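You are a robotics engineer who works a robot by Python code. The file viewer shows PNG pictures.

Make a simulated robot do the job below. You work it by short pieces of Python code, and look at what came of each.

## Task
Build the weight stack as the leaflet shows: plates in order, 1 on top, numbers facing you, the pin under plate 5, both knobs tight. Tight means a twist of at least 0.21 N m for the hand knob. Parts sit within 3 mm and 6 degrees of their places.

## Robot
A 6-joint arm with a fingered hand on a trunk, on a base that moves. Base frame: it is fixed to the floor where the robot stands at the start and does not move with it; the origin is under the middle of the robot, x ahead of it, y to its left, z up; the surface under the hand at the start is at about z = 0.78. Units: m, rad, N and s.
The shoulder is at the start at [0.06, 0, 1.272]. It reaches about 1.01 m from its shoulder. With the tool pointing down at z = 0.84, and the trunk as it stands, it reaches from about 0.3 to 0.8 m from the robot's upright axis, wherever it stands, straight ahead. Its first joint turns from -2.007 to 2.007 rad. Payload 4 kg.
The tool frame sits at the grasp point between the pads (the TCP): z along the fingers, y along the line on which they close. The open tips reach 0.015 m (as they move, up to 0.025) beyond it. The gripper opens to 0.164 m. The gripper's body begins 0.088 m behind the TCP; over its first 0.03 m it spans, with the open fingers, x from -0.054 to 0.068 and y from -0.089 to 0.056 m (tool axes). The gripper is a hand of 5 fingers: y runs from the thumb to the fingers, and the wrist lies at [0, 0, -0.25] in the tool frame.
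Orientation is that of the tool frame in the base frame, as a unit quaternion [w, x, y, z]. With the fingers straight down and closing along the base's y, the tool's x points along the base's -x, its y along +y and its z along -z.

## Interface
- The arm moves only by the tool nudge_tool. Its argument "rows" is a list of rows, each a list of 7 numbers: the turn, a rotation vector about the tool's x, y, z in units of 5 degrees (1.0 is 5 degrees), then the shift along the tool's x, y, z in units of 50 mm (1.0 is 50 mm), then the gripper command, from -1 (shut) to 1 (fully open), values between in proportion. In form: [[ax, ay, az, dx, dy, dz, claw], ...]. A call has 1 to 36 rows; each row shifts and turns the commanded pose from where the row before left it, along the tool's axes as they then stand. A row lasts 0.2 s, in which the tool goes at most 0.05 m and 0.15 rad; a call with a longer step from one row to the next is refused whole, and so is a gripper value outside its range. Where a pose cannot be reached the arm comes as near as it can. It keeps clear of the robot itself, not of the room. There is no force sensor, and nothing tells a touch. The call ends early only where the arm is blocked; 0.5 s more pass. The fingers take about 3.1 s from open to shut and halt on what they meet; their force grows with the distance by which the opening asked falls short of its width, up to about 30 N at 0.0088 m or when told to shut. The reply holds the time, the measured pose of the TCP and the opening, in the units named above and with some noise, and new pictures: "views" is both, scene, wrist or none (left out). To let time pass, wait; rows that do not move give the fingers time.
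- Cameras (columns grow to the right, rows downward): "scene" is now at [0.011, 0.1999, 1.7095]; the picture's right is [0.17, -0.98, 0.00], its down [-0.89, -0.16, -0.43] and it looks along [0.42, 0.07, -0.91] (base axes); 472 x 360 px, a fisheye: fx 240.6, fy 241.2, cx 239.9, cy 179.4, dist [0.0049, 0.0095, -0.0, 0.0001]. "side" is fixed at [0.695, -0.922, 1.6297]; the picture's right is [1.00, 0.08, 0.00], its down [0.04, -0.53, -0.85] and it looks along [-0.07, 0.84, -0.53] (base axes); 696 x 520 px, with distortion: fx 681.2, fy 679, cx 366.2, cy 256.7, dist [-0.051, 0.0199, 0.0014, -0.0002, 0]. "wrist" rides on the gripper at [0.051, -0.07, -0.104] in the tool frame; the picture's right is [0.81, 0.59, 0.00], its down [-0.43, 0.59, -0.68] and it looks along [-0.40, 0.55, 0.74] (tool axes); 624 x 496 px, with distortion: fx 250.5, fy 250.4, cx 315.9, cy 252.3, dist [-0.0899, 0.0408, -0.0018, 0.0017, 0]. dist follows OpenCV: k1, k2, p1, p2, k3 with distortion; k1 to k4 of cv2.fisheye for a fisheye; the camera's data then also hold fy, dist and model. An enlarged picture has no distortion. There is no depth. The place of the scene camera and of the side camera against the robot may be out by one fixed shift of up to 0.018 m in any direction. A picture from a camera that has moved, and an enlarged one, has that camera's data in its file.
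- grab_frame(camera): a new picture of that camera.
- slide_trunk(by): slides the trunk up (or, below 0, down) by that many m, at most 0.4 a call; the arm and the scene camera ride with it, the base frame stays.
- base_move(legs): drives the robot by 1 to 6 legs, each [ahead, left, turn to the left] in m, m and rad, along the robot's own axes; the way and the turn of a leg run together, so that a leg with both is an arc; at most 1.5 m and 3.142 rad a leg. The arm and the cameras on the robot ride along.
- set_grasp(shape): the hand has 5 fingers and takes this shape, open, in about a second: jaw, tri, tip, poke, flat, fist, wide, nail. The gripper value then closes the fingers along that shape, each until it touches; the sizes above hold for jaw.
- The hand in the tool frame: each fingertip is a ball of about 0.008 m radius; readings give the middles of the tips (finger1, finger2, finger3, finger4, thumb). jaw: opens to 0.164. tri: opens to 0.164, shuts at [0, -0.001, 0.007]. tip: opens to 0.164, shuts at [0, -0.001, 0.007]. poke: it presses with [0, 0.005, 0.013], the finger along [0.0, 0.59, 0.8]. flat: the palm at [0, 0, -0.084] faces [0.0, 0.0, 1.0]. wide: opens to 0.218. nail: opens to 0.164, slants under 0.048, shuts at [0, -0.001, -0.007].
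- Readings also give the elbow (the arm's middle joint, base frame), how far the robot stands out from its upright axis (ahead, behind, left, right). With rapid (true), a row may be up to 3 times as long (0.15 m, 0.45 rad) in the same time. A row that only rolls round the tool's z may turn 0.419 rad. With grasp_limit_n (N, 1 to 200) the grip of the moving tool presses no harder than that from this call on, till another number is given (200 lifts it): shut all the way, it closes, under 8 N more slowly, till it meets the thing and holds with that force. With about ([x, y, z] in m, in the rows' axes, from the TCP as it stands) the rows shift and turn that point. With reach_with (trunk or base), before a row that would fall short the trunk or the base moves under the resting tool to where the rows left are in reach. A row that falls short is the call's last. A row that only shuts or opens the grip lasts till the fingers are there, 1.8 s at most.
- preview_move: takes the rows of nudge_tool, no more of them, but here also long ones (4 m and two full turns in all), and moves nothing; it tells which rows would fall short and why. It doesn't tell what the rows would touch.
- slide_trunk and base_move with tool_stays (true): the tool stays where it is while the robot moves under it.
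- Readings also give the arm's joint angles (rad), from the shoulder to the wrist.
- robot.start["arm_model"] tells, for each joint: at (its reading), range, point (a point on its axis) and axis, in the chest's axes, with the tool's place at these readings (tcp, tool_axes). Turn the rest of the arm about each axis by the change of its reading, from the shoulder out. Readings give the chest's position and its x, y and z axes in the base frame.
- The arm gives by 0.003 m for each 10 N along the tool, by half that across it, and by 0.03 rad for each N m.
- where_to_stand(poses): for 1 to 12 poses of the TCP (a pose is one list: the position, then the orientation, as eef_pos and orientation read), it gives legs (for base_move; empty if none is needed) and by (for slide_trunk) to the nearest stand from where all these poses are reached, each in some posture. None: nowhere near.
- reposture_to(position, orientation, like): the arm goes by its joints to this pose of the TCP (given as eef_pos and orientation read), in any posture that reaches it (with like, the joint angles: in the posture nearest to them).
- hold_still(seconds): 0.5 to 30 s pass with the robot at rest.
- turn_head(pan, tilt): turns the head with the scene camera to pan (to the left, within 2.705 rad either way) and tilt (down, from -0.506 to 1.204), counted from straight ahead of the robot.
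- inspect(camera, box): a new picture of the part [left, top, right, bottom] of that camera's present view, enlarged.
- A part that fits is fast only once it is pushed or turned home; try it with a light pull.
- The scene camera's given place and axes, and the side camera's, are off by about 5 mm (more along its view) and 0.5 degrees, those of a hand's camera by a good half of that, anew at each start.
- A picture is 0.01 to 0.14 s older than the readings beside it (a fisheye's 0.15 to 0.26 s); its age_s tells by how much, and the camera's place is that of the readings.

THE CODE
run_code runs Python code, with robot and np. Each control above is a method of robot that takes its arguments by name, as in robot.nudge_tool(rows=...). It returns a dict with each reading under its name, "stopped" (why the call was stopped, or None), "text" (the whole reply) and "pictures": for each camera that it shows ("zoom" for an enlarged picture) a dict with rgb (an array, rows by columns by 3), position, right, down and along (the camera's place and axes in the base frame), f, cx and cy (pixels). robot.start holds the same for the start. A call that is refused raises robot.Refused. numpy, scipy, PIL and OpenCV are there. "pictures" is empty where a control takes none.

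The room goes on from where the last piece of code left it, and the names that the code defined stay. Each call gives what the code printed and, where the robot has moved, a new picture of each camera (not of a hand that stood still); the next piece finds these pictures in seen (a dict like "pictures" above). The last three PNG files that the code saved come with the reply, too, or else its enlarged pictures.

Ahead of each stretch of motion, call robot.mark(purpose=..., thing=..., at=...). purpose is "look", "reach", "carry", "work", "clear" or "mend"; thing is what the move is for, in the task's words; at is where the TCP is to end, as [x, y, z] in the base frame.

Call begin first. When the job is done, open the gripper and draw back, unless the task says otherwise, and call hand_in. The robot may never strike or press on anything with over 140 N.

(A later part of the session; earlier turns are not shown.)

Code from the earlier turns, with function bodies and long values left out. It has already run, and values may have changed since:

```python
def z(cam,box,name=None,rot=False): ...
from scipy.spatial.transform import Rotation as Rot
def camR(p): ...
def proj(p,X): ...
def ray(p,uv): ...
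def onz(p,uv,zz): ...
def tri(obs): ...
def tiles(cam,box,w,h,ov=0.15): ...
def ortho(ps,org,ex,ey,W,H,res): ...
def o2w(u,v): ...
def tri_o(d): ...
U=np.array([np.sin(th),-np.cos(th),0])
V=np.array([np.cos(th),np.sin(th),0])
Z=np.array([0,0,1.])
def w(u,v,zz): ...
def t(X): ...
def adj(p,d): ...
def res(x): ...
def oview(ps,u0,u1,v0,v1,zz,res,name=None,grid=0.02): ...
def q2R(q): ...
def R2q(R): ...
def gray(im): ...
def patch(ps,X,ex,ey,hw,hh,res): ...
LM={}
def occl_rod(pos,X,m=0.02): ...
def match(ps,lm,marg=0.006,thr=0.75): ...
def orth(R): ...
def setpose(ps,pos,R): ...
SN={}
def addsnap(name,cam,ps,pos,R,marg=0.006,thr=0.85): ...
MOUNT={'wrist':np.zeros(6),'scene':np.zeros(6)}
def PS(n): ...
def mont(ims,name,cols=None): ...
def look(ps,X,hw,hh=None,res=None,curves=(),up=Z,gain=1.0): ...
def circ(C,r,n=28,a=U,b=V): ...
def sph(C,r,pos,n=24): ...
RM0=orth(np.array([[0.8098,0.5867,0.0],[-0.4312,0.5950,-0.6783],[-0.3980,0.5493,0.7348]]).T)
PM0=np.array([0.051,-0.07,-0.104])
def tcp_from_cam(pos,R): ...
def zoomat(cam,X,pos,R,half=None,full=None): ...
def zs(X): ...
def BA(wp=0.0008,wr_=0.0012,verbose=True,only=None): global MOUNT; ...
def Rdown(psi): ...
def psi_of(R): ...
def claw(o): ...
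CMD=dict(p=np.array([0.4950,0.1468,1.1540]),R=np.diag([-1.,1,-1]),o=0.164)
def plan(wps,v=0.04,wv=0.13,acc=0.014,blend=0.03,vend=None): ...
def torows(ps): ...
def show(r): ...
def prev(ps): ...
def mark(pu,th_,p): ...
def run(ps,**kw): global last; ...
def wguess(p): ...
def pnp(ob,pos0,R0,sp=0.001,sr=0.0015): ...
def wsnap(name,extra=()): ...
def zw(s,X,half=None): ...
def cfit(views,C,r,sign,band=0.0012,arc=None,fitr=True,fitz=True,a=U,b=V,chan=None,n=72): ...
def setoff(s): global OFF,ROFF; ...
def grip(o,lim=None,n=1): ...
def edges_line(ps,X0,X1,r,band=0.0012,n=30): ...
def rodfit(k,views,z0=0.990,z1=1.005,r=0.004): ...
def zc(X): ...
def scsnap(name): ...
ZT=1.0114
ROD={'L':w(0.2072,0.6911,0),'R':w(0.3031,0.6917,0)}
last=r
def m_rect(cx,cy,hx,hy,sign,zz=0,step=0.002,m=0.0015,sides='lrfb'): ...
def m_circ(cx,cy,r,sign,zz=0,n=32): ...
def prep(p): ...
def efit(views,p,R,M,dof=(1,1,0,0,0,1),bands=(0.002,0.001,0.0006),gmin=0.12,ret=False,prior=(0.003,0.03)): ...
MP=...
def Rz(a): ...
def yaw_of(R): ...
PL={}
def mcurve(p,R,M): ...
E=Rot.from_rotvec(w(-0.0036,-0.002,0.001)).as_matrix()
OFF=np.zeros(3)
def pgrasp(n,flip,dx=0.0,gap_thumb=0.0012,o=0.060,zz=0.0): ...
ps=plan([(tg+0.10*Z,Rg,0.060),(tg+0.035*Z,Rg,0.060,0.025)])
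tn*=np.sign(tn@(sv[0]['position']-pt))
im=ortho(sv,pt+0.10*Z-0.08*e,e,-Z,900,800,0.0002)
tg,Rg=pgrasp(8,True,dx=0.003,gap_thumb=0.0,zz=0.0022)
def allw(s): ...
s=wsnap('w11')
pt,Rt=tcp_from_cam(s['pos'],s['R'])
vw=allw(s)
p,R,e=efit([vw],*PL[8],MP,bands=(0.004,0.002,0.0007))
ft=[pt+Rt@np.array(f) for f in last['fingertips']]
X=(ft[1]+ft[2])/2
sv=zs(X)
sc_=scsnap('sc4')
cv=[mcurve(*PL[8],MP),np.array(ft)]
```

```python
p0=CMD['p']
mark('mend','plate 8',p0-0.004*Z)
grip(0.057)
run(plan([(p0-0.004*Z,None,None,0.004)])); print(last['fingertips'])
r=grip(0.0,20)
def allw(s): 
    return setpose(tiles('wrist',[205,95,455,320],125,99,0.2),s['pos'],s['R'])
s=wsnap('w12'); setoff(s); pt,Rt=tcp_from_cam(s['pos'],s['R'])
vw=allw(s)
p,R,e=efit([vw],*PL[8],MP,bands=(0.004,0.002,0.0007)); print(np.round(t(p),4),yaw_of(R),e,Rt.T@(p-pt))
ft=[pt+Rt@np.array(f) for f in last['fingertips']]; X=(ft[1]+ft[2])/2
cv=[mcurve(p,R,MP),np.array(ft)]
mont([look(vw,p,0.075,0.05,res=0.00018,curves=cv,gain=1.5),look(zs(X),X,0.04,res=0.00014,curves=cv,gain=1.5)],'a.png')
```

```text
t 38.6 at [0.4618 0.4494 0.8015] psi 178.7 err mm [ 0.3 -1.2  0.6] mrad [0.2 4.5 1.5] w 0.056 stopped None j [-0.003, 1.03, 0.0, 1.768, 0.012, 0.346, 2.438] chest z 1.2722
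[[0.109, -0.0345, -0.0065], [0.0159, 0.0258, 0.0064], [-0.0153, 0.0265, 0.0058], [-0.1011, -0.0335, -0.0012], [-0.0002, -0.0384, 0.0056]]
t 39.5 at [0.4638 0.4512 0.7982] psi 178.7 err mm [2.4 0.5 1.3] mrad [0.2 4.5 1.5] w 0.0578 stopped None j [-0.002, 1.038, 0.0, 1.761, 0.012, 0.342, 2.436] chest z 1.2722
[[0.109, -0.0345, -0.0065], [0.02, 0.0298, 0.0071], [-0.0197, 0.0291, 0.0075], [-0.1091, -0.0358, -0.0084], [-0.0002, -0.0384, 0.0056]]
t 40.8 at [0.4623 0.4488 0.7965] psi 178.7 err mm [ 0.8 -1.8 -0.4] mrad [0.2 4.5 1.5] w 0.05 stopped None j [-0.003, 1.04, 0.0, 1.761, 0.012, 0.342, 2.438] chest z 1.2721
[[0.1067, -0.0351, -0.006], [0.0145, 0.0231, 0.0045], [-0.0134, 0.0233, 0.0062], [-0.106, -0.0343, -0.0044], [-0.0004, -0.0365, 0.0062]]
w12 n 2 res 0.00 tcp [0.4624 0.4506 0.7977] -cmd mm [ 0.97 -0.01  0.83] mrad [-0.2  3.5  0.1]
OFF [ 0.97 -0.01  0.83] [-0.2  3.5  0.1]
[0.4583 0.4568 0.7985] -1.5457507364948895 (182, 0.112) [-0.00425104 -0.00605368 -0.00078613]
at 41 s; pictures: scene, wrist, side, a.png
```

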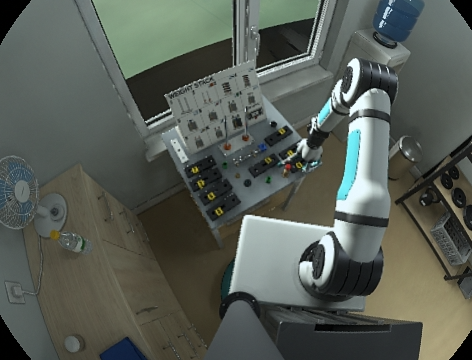

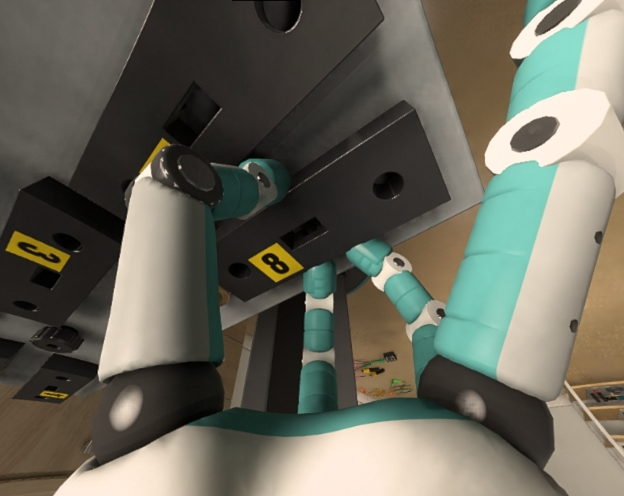

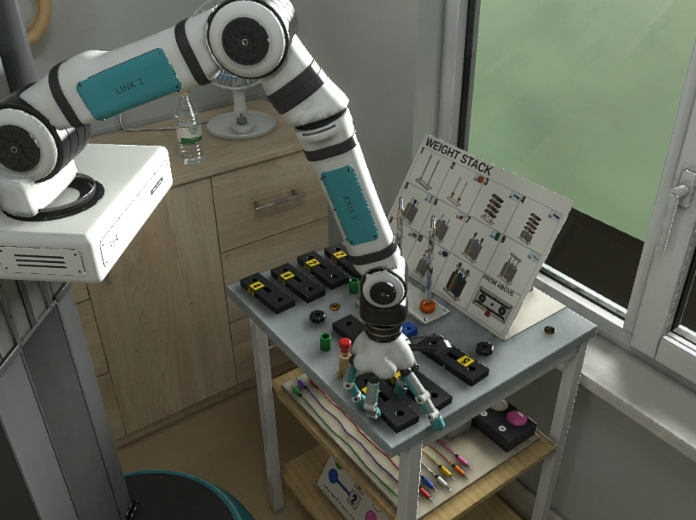

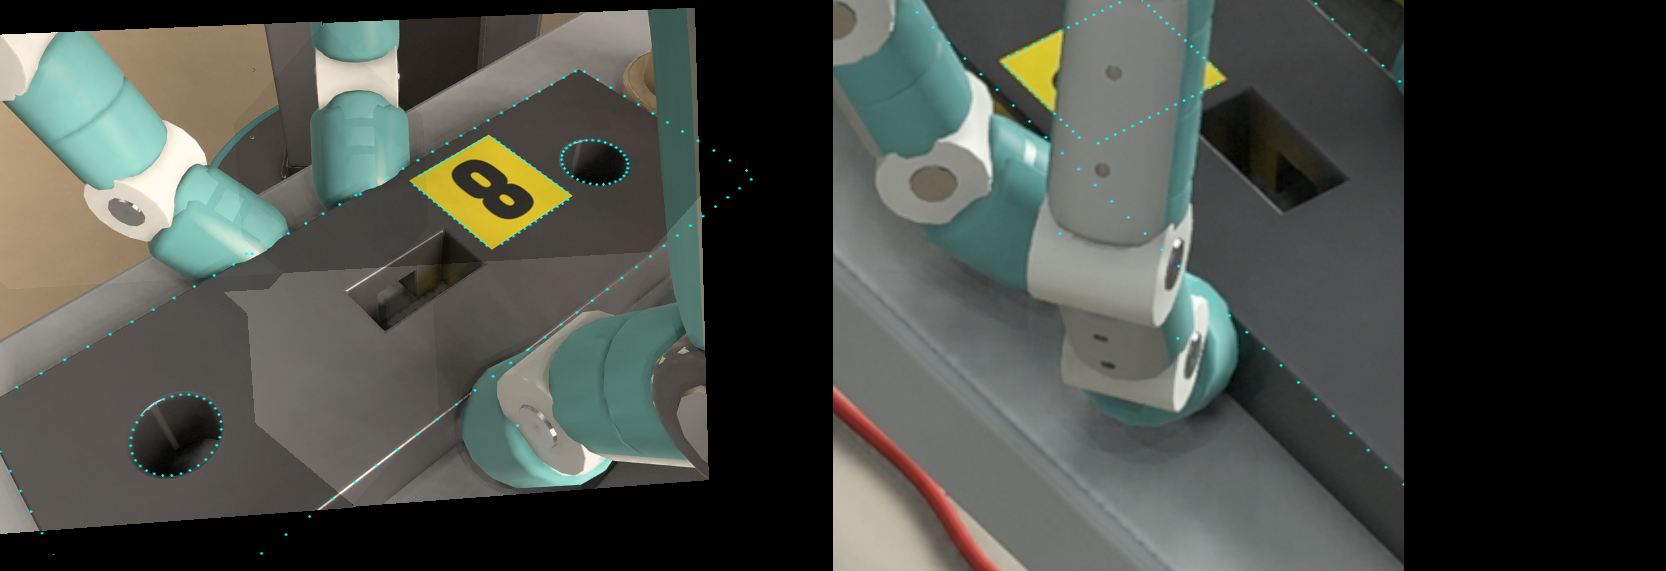

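```python
def inhand(hp,hR,show_=True):
    """pose of the held plate in the tool frame, from the wrist camera alone"""
    full=robot.grab_frame(camera='wrist')['pictures']['wrist']
    m=MOUNT['wrist']; pos=PM0+RM0@m[:3]; R=RM0@Rot.from_rotvec(m[3:]).as_matrix()
    vw=setpose(tiles('wrist',[205,95,455,320],125,99,0.2),pos,R)
    p,R,e=efit([vw],hp,hR,MP,dof=(1,1,1,1,1,1),bands=(0.004,0.002,0.001,0.0006),prior=(0.005,0.05))
    return p,R,e,vw
H=(Rt.T@(p-pt),Rt.T@R)
hp,hR,e,vw=inhand(*H); print(np.round(hp,4),np.round(np.degrees(Rot.from_matrix(hR@np.diag([1,-1,-1])).as_rotvec()),2),e)
mark('carry','plate 8',w(0.255,0.686,0.94))
p0=CMD['p']
run(plan([(p0+0.012*Z,None,None,0.008),(p0+0.035*Z,None,None,0.02)])); print(last['fingertips'])
hp,hR,e,vw=inhand(hp,hR); print(np.round(hp,4),np.round(np.degrees(Rot.from_matrix(hR@np.diag([1,-1,-1])).as_rotvec()),2),e)
mont([look(vw,hp,0.075,0.05,res=0.00016,curves=[mcurve(hp,hR,MP)],gain=1.5,up=-Z)],'a.png')
```

```text
[-0.0042 -0.0061 -0.001 ] [0.54 0.34 0.1 ] (181, 0.056)
t 42.1 at [0.464  0.4501 0.8329] psi 178.7 err mm [ 2.6 -0.6  1. ] mrad [-1.6  3.7  1.5] w 0.0486 stopped None j [-0.003, 0.951, 0.0, 1.81, 0.007, 0.382, 2.443] chest z 1.2721
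[[0.0893, -0.0291, 0.0043], [0.0141, 0.0221, 0.0056], [-0.014, 0.0221, 0.006], [-0.0999, -0.0329, 0.0], [-0.0004, -0.0365, 0.0062]]
[-0.0042 -0.0069  0.0002] [ 0.21  0.96 -0.14] (177, 0.075)
at 42 s; pictures: scene, wrist, side, a.png
```

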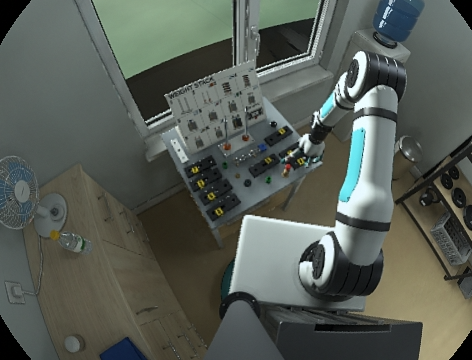

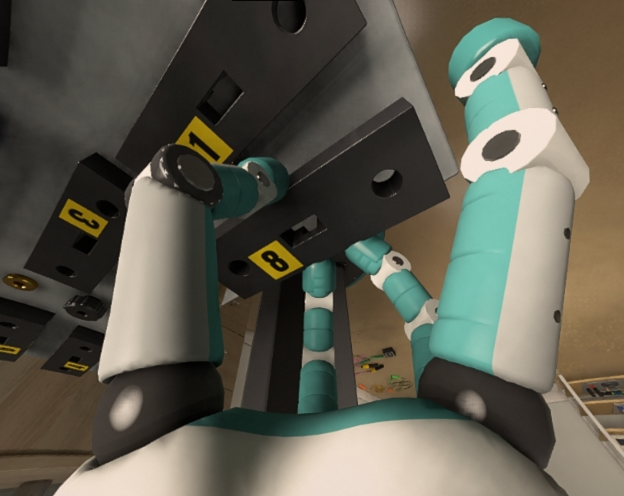

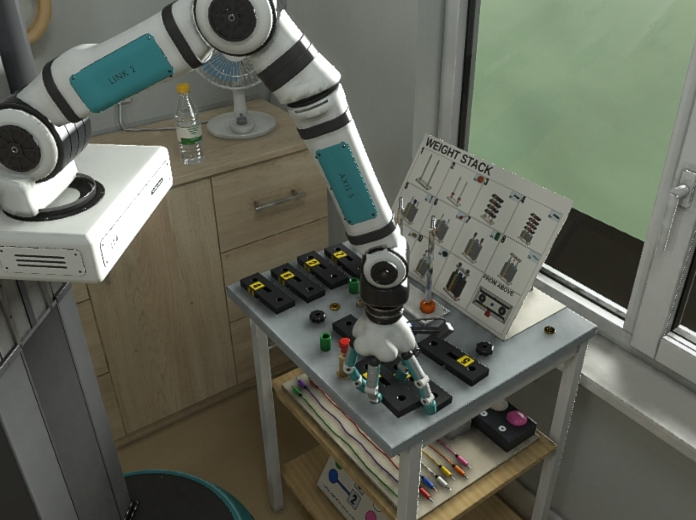

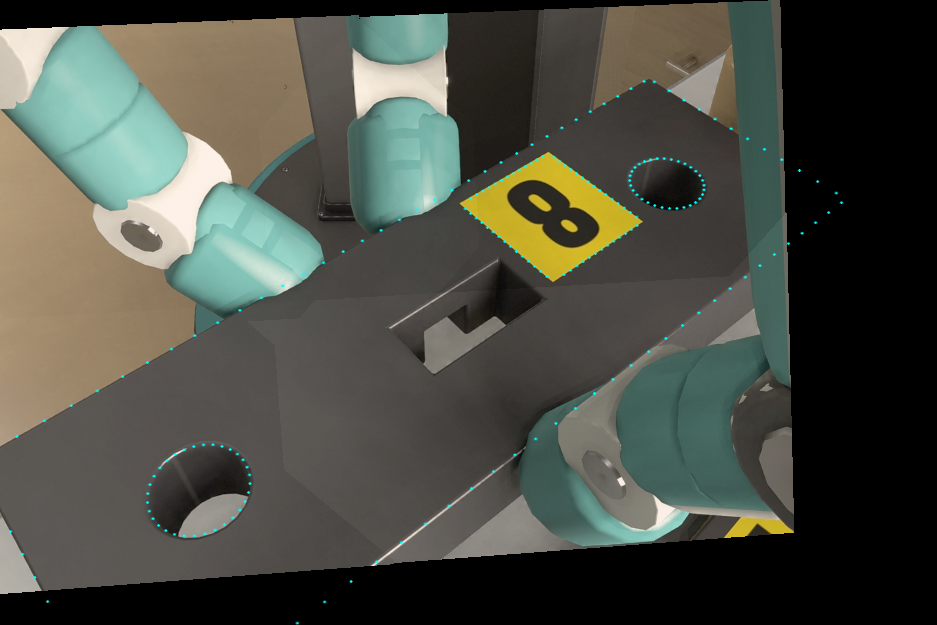

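```python
for i in range(2):
    r=robot.hold_still(seconds=0.6); print(r['time'],r['fingertips'],r['gripper_width'])
last=r
hp,hR,e,vw=inhand(hp,hR); print(np.round(hp,4),np.round(np.degrees(Rot.from_matrix(hR@np.diag([1,-1,-1])).as_rotvec()),2),e)
```

```text
42.7 [[0.0893, -0.0291, 0.0043], [0.0141, 0.0221, 0.0056], [-0.014, 0.0221, 0.006], [-0.0999, -0.0329, 0.0], [-0.0004, -0.0365, 0.0062]] 0.0486
43.3 [[0.0893, -0.0291, 0.0043], [0.014, 0.0214, 0.0056], [-0.0141, 0.0218, 0.0061], [-0.0999, -0.0329, 0.0], [0.0003, -0.0367, 0.0055]] 0.0488
[-0.0042 -0.0074  0.0003] [ 0.2   1.69 -0.02] (174, 0.085)
at 43 s; pictures: scene, wrist, side, 434_zoom.png, 435_zoom.png, 436_zoom.png
```

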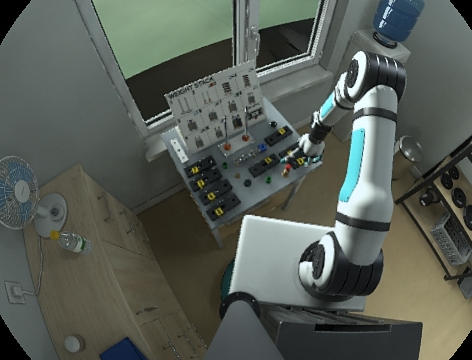

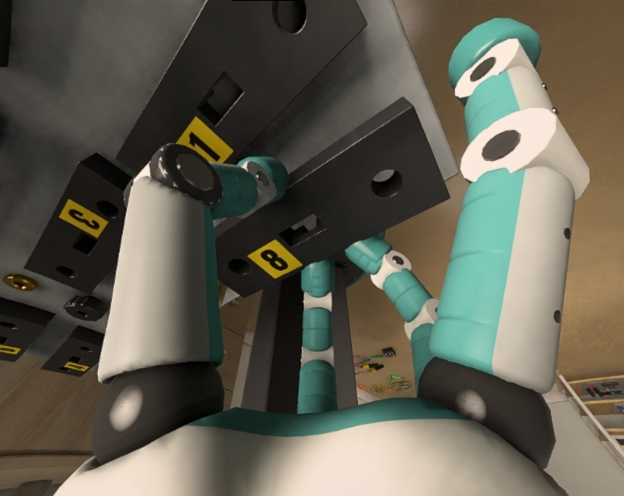

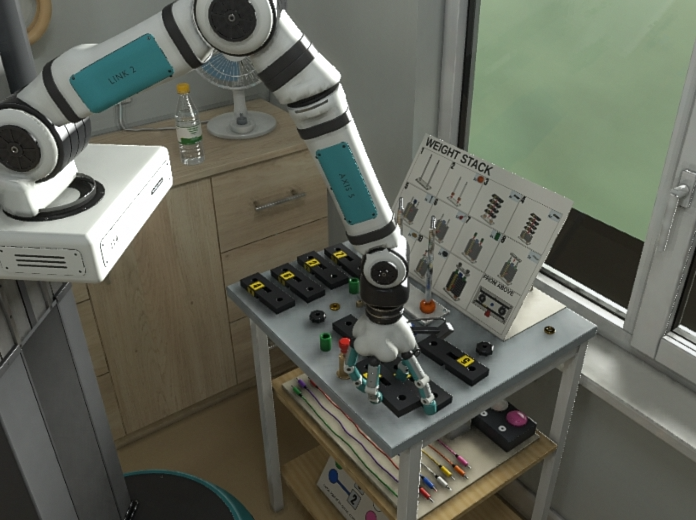

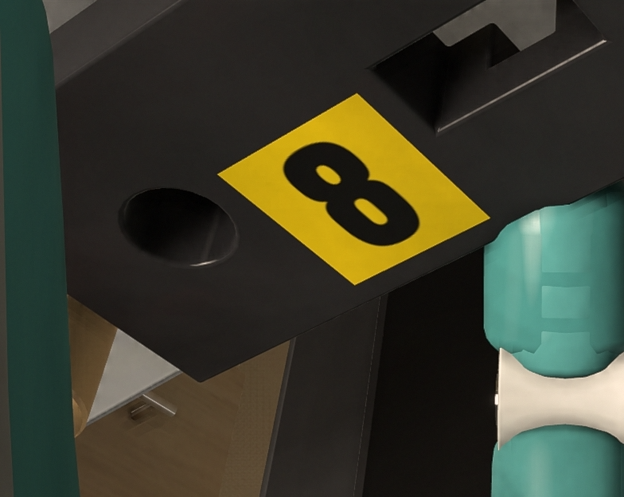

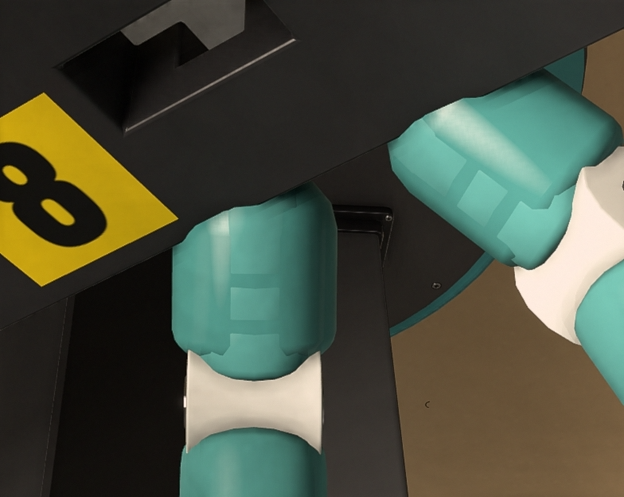

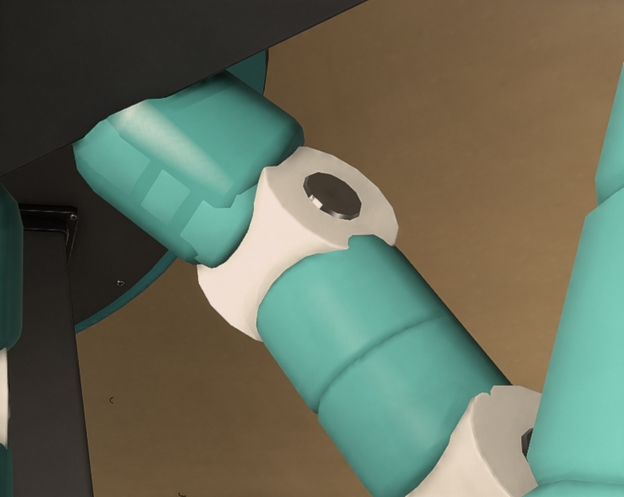

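```python
SC=(ROD['L']+ROD['R'])/2; d_=ROD['R']-ROD['L']; SYAW=np.degrees(np.arctan2(d_@V,d_@U)); RS=Rz(SYAW); print(t(SC),SYAW)
def tool_for(hp,hR,p,R):
    Rg=R@hR.T; return p-Rg@hp,Rg
tg,Rg=tool_for(hp,hR,SC+1.036*Z,RS)
p0=CMD['p']
ps=plan([(p0+0.06*Z,None,None,0.03),(w(0.29,0.595,1.052),Rg,None),(tg,Rg,None,0.03)]); print(len(ps)); tx=prev(ps); print(tx)
if tx.startswith('every row'):
    mark('carry','plate 8',tg-0.095*Z)
    run(ps,grasp_limit_n=200); print(last['fingertips'])
    def platenow(name,hp,hR):
        s=wsnap(name); setoff(s); pt,Rt=tcp_from_cam(s['pos'],s['R'])
        hp,hR,e,vw=inhand(hp,hR); print('in hand',np.round(hp,4),np.round(np.degrees(Rot.from_matrix(hR@np.diag([1,-1,-1])).as_rotvec()),2),e)
        p,R=pt+Rt@hp,Rt@hR; vw=setpose(vw,s['pos'],s['R'])
        sv=zs(p)
        p2,R2,e=efit([vw,sv],p,R,MP,dof=(1,1,1,1,1,1),bands=(0.0015,0.0007))
        for a,B in((p,R),(p2,R2)):
            print(' holes-rods mm',[np.round(1000*t(a+B@[sg*0.048,0,-0.016]-ROD[k]-ZT*Z),2) for sg,k in((-1,'L'),(1,'R'))],'rot',np.round(np.degrees(Rot.from_matrix(RS.T@B).as_rotvec()),2),e)
        cv=[mcurve(p,R,MP)]+[circ(ROD[k]+ZT*Z,0.003,12) for k in 'LR']+[circ(ROD[k]+(ZT-0.0257)*Z,0.006,16) for k in 'LR']
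        mont([look(sv,p-0.012*Z,0.08,0.055,res=0.00018,curves=cv,gain=1.4),look(vw,p-0.01*Z,0.07,0.055,res=0.00018,curves=cv,gain=1.4)],'a.png')
        return s,hp,hR,p,R,p2,R2
    s,hp,hR,p,R,p2,R2=platenow('w13',hp,hR)
```

```text
[0.25515 0.6914  0.     ] 0.35846735308750205
14
every row is in reach
fingertips at the last pose, as now bent (base frame): [[0.767, 0.206, 1.03], [0.68, 0.229, 1.031], [0.661, 0.25, 1.032], [0.644, 0.35, 1.041], [0.714, 0.278, 1.031]]
t 46.5 at [0.261  0.681  1.0372] psi -179.9 err mm [ 1.5 -3.1  1. ] mrad [-3.4  0.3 -3.6] w 0.0488 stopped None j [-0.504, 0.763, 0.0, 1.447, 0.038, 0.942, 2.904] chest z 1.2715
[[0.0893, -0.0291, 0.0043], [0.014, 0.0214, 0.0056], [-0.0141, 0.0218, 0.0061], [-0.0999, -0.0329, 0.0], [0.0002, -0.0361, 0.0061]]
w13 n 12 res 0.04 tcp [0.2602 0.6822 1.0377] -cmd mm [ 0.81 -1.9   1.45] mrad [-2.9  2.3 -5.5]
OFF [ 0.81 -1.9   1.45] [-2.9  2.3 -5.5]
in hand [-0.0041 -0.0072  0.0007] [ 0.08  1.87 -0.23] (172, 0.082)
 holes-rods mm [array([ 0.93, -2.05,  9.62]), array([ 1.03, -2.21,  9.71])] rot [-0.28 -0.05 -0.1 ] (303, 0.087)
 holes-rods mm [array([ 1.16, -1.89,  9.87]), array([ 1.26, -1.87, 10.11])] rot [-0.29 -0.15  0.01] (303, 0.087)
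at 46 s; pictures: scene, wrist, side, a.png
```

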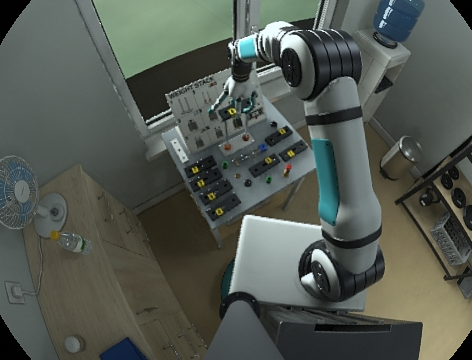

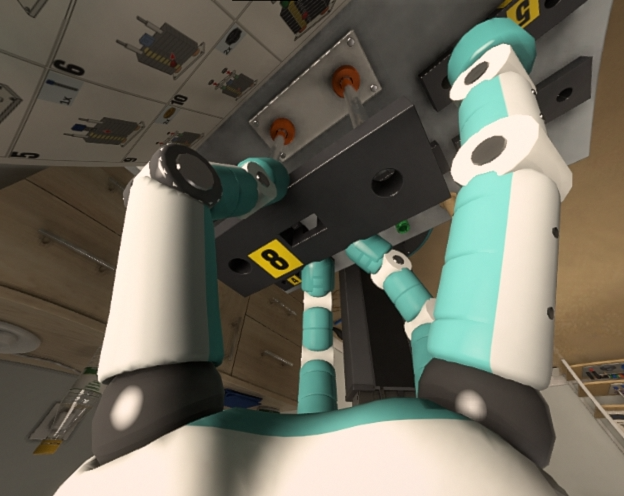

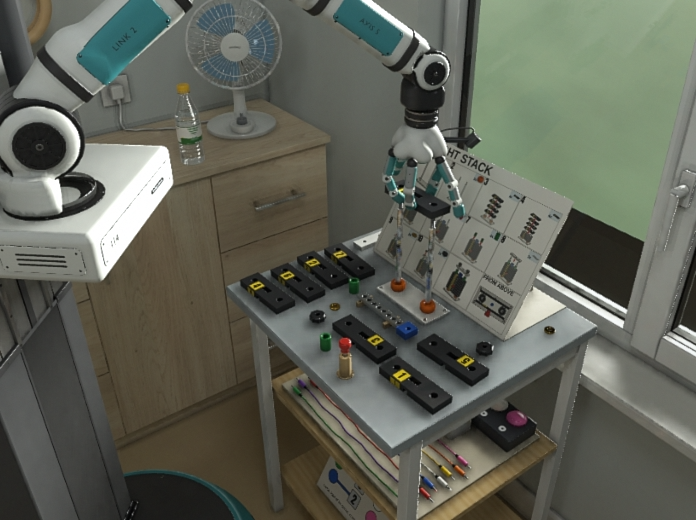

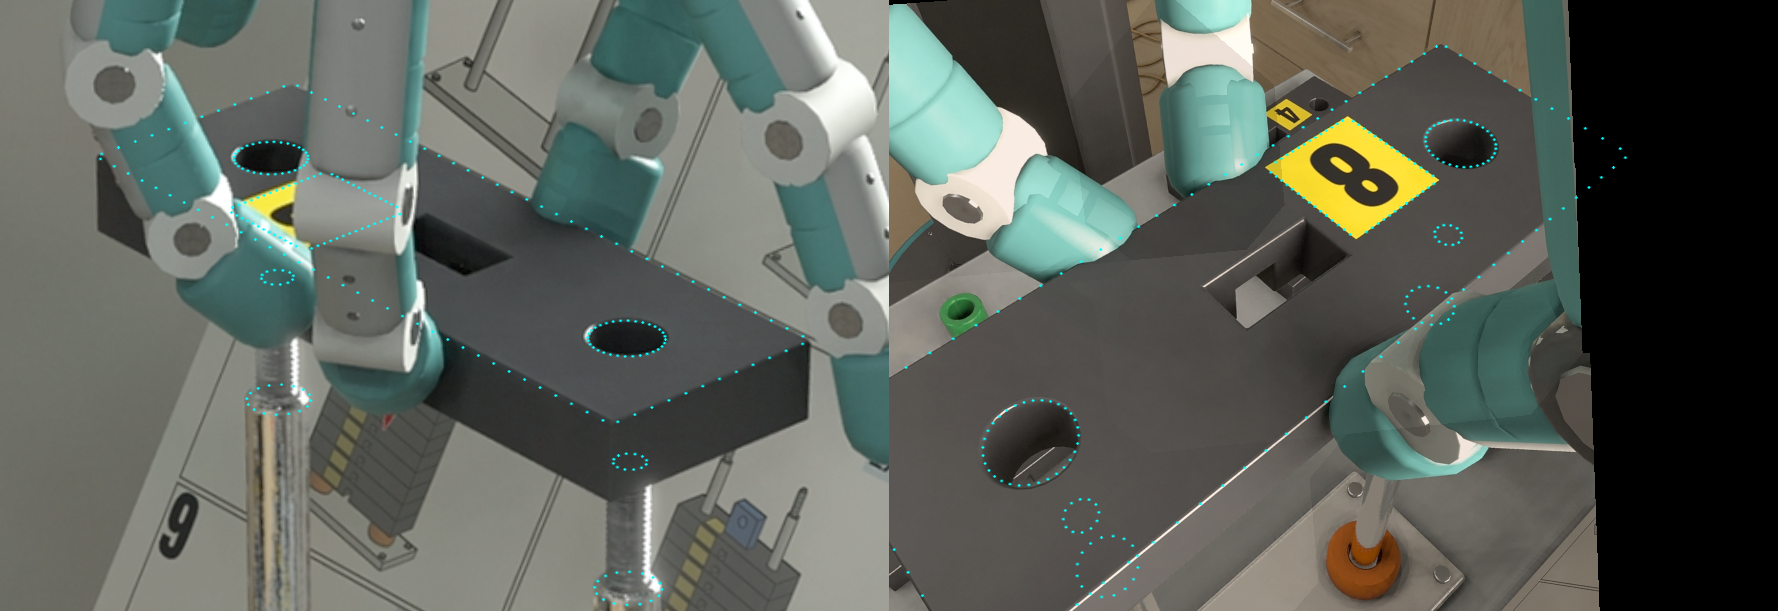

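```python
def corr(p,R,gain=1.0):
    """commanded pose that brings the held plate square over the rods"""
    dR=RS@R.T; c=p+R@[0,0,-0.008]; goal=SC+c[2]*Z
    pt=CMD['p']+OFF; new=goal+dR@(pt-c)
    return CMD['p']+gain*(new-pt),dR@CMD['R']
q,Q=corr((p+p2)/2,R2); print(1000*t(q-CMD['p']))
mark('carry','plate 8',q-0.077*Z)
run(plan([(q-0.006*Z,Q,None,0.005),(q-0.032*Z,Q,None,0.010)],blend=0.003))
s,hp,hR,p,R,p2,R2=platenow('w14',hp,hR)
```

```text
[-1.06869975  1.92066611 -0.04713703]
t 47.9 at [0.2594 0.6861 1.0045] psi -179.4 err mm [1.  0.2 0.3] mrad [1.6 0.  5.4] w 0.0488 stopped None j [-0.506, 0.819, 0.0, 1.442, 0.045, 0.885, 2.892] chest z 1.2715
w14 n 13 res 0.06 tcp [0.2586 0.6856 1.0051] -cmd mm [ 0.27 -0.37  0.91] mrad [0.9 2.3 3.1]
OFF [ 0.27 -0.37  0.91] [0.9 2.3 3.1]
in hand [-0.0039 -0.0075  0.0005] [ 0.29  1.93 -0.21] (157, 0.054)
 holes-rods mm [array([ -0.59,   1.47, -22.59]), array([ -0.5 ,   2.07, -22.66])] rot [0.43 0.04 0.36] (254, 0.103)
 holes-rods mm [array([ -0.64,   1.04, -22.76]), array([ -0.56,   1.88, -22.9 ])] rot [-0.67  0.08  0.5 ] (254, 0.103)
at 48 s; pictures: scene, wrist, side, a.png
```

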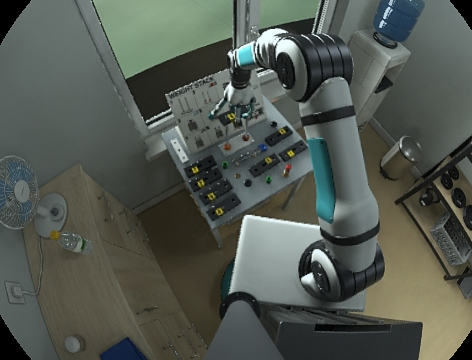

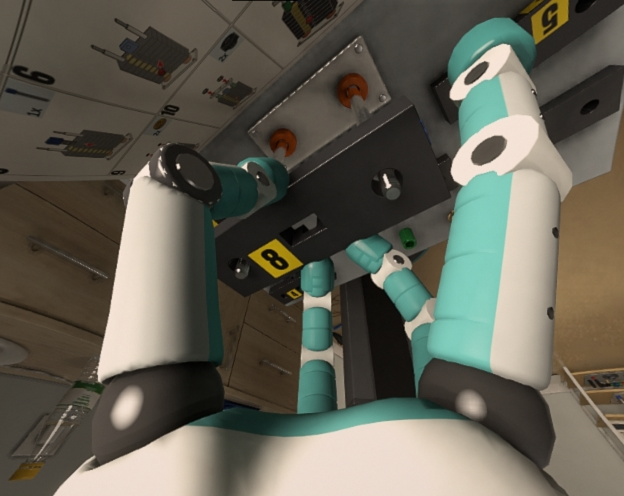

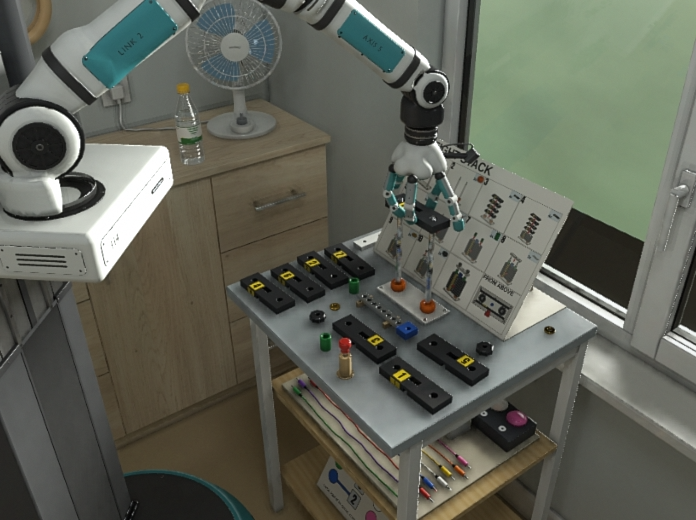

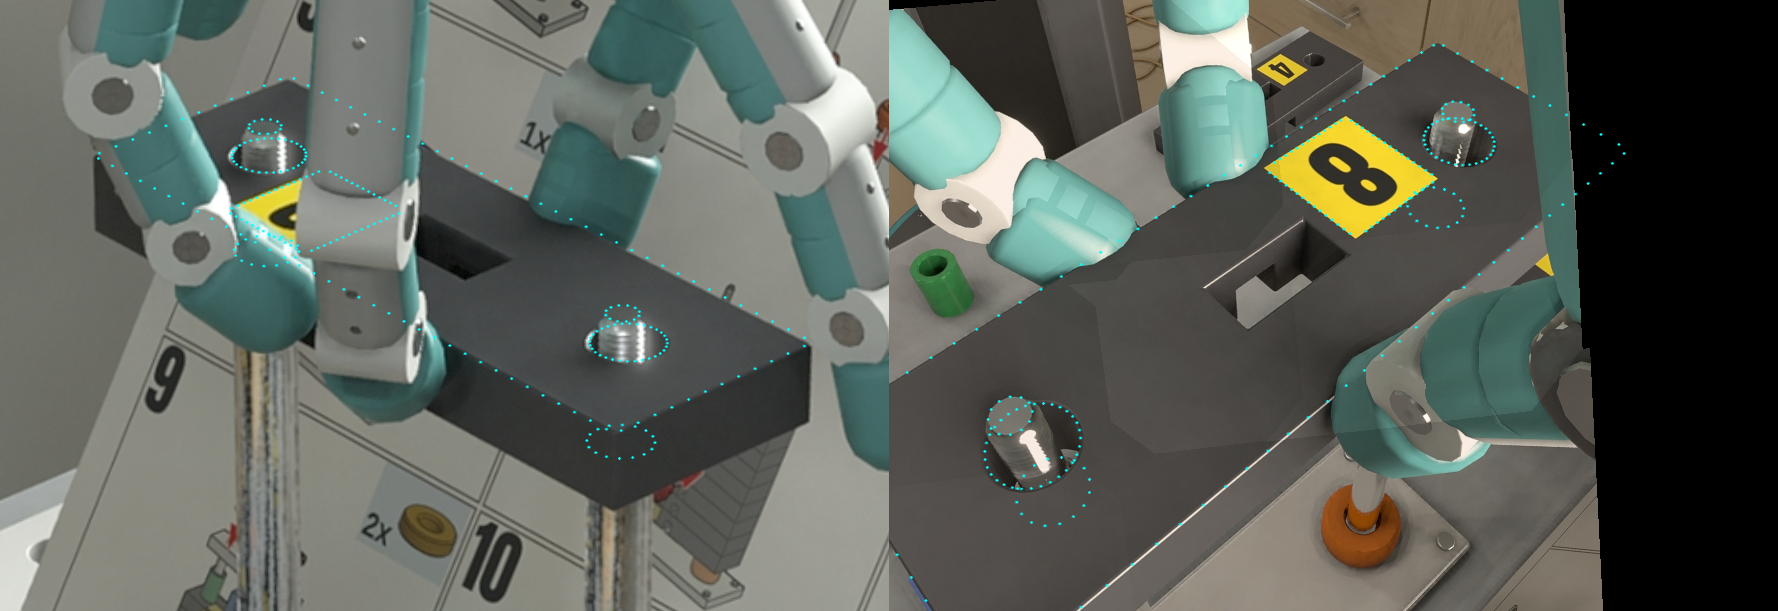

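```python
q=CMD['p']+w(0.0005,-0.0014,0); Q=Rot.from_rotvec(-0.003*Z).as_matrix()@CMD['R']
run(plan([(q-0.0015*Z,Q,None,0.002),(q-0.010*Z,Q,None,0.005),(q-0.044*Z,Q,None,0.014)],blend=0.001))
s,hp,hR,p,R,p2,R2=platenow('w15',hp,hR); print(last['fingertips'])
```

```text
t 49.4 at [0.2615 0.6831 0.9613] psi -179.9 err mm [ 2.6 -1.5  1.1] mrad [-3.9  2.  -0.4] w 0.049 stopped None j [-0.504, 0.894, 0.0, 1.433, 0.047, 0.82, 2.896] chest z 1.2715
w15 n 10 res 0.05 tcp [0.26   0.684  0.9616] -cmd mm [ 1.11 -0.58  1.45] mrad [-2.1  1.7 -2.1]
OFF [ 1.11 -0.58  1.45] [-2.1  1.7 -2.1]
in hand [-0.0039 -0.0075  0.0006] [-0.13  1.68  0.01] (137, 0.049)
 holes-rods mm [array([  0.79,   0.36, -66.04]), array([  0.89,  -0.19, -66.47])] rot [-0.16  0.26 -0.33] (229, 0.07)
 holes-rods mm [array([  0.78,   0.17, -66.22]), array([  0.88,  -0.2 , -66.3 ])] rot [-0.36  0.05 -0.22] (229, 0.07)
[[0.0893, -0.0291, 0.0043], [0.0147, 0.0211, 0.0055], [-0.0141, 0.0218, 0.0061], [-0.0999, -0.0329, 0.0], [0.0002, -0.0361, 0.0061]]
at 49 s; pictures: scene, wrist, side, a.png
```

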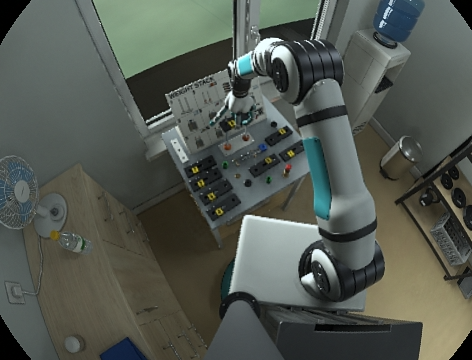

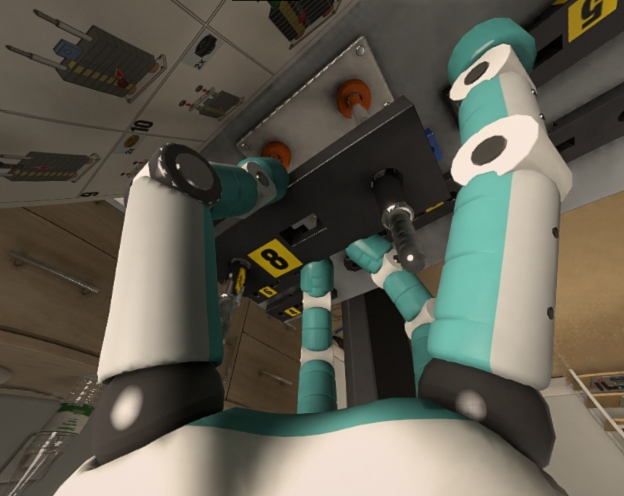

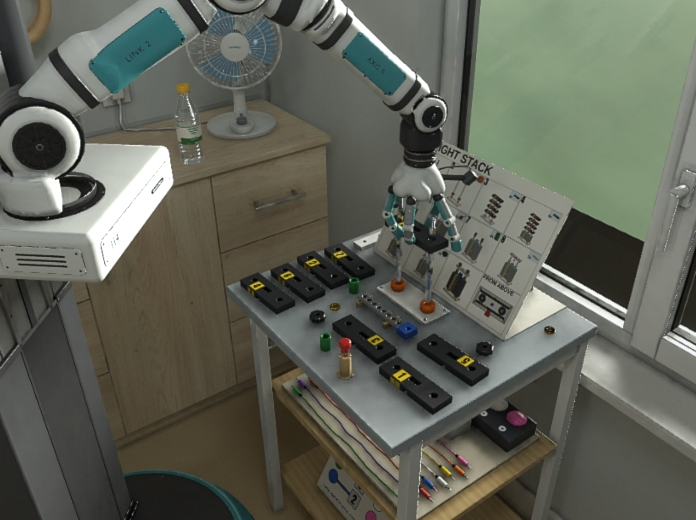

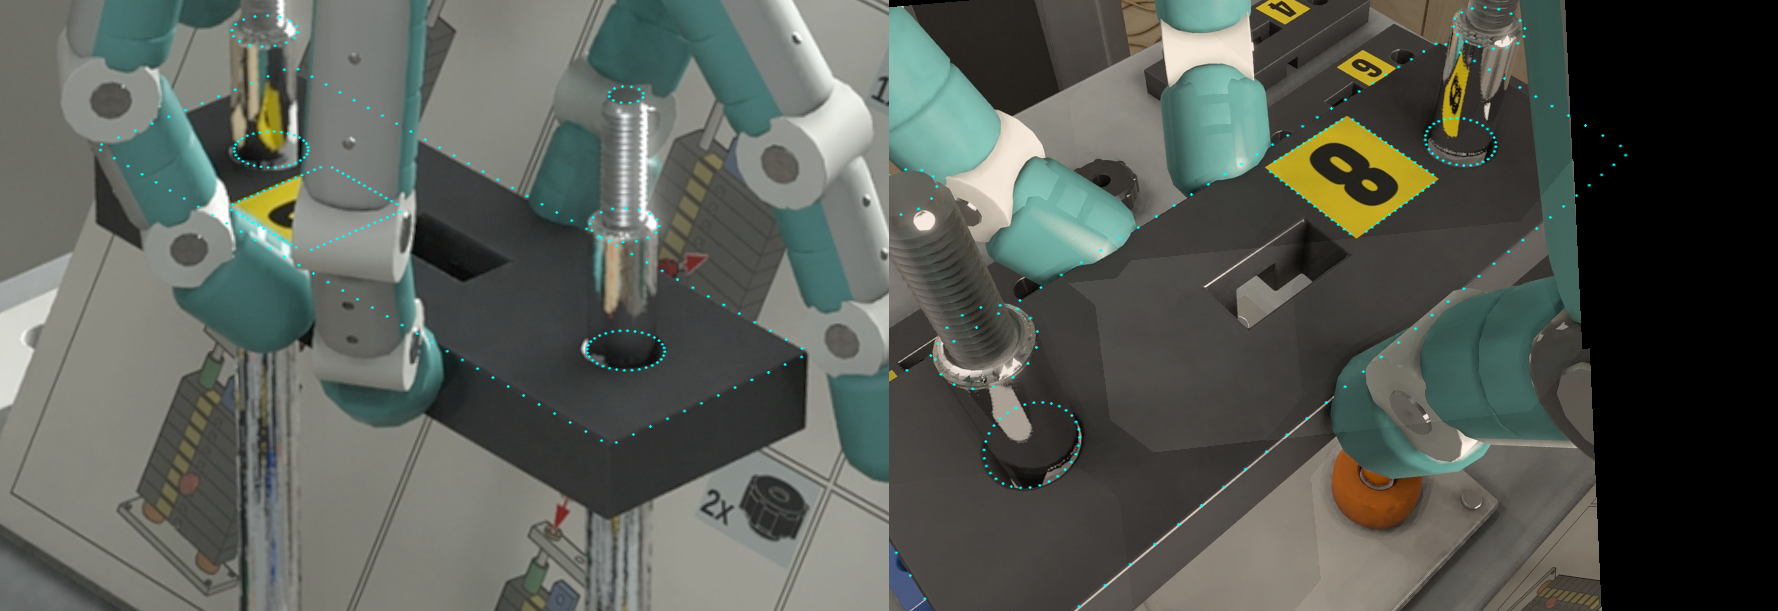

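```python
OB={}
def fitc(n,u,v,zz,r,views,sign=1,band=0.002):
    C,rr,e=cfit([PS(x) for x in views],w(u,v,zz),r,sign,band=band); print(n,np.round(t(C),4),round(rr,4),round(e,3)); OB[n]=C; return C,rr
ims=[]
for a in(('g1',0.274,0.459,0.8105,0.0068,['side','w1','sc1']),('g2',0.152,0.614,0.8105,0.0068,['side','w1','sc1']),('k1',0.193,0.494,0.795,0.004,['side','w1','sc1']),('k2',0.465,0.697,0.795,0.004,['side','sc0','sc2']),('wa1',0.177,0.544,0.7865,0.011,['side','w1','sc1'],0),('pin',0.350,0.442,0.856,0.010,['side','w1','sc1'],0)):
    C,rr=fitc(*a); ims+=[look(PS(x),C-0.008*Z,0.025,res=0.00017,curves=[circ(C,rr)],gain=1.4,up=V if x=='w1' else Z) for x in a[5][:2]]
mont(ims,'a.png',4)
X=w(0.350,0.442,0.82)
ims=[look(PS('side'),X,0.025,0.05,res=0.00012,gain=1.3,curves=[np.array([w(0.350,0.442,zz) for zz in np.arange(0.7825,0.865,0.01)])]),look(PS('w6'),X,0.025,0.05,res=0.00012,gain=1.3,curves=[np.array([w(0.350,0.442,zz) for zz in np.arange(0.7825,0.865,0.01)])])]
X=w(0.505,0.84,0.785); ims.append(look(zs(X),X,0.025,0.05,res=0.00012,gain=1.3))
mont(ims,'b.png')
```

```text
g1 [0.2741 0.4596 0.8116] 0.0068 0.184
g2 [0.1514 0.6141 0.8117] 0.0067 0.095
k1 [0.1927 0.4949 0.7975] 0.0046 0.244
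k2 [0.4652 0.6952 0.7986] 0.0043 0.214
wa1 [0.1773 0.5425 0.7862] 0.0101 0.91
pin [0.3498 0.4436 0.855 ] 0.0103 0.588
at 49 s; pictures: a.png, b.png
```

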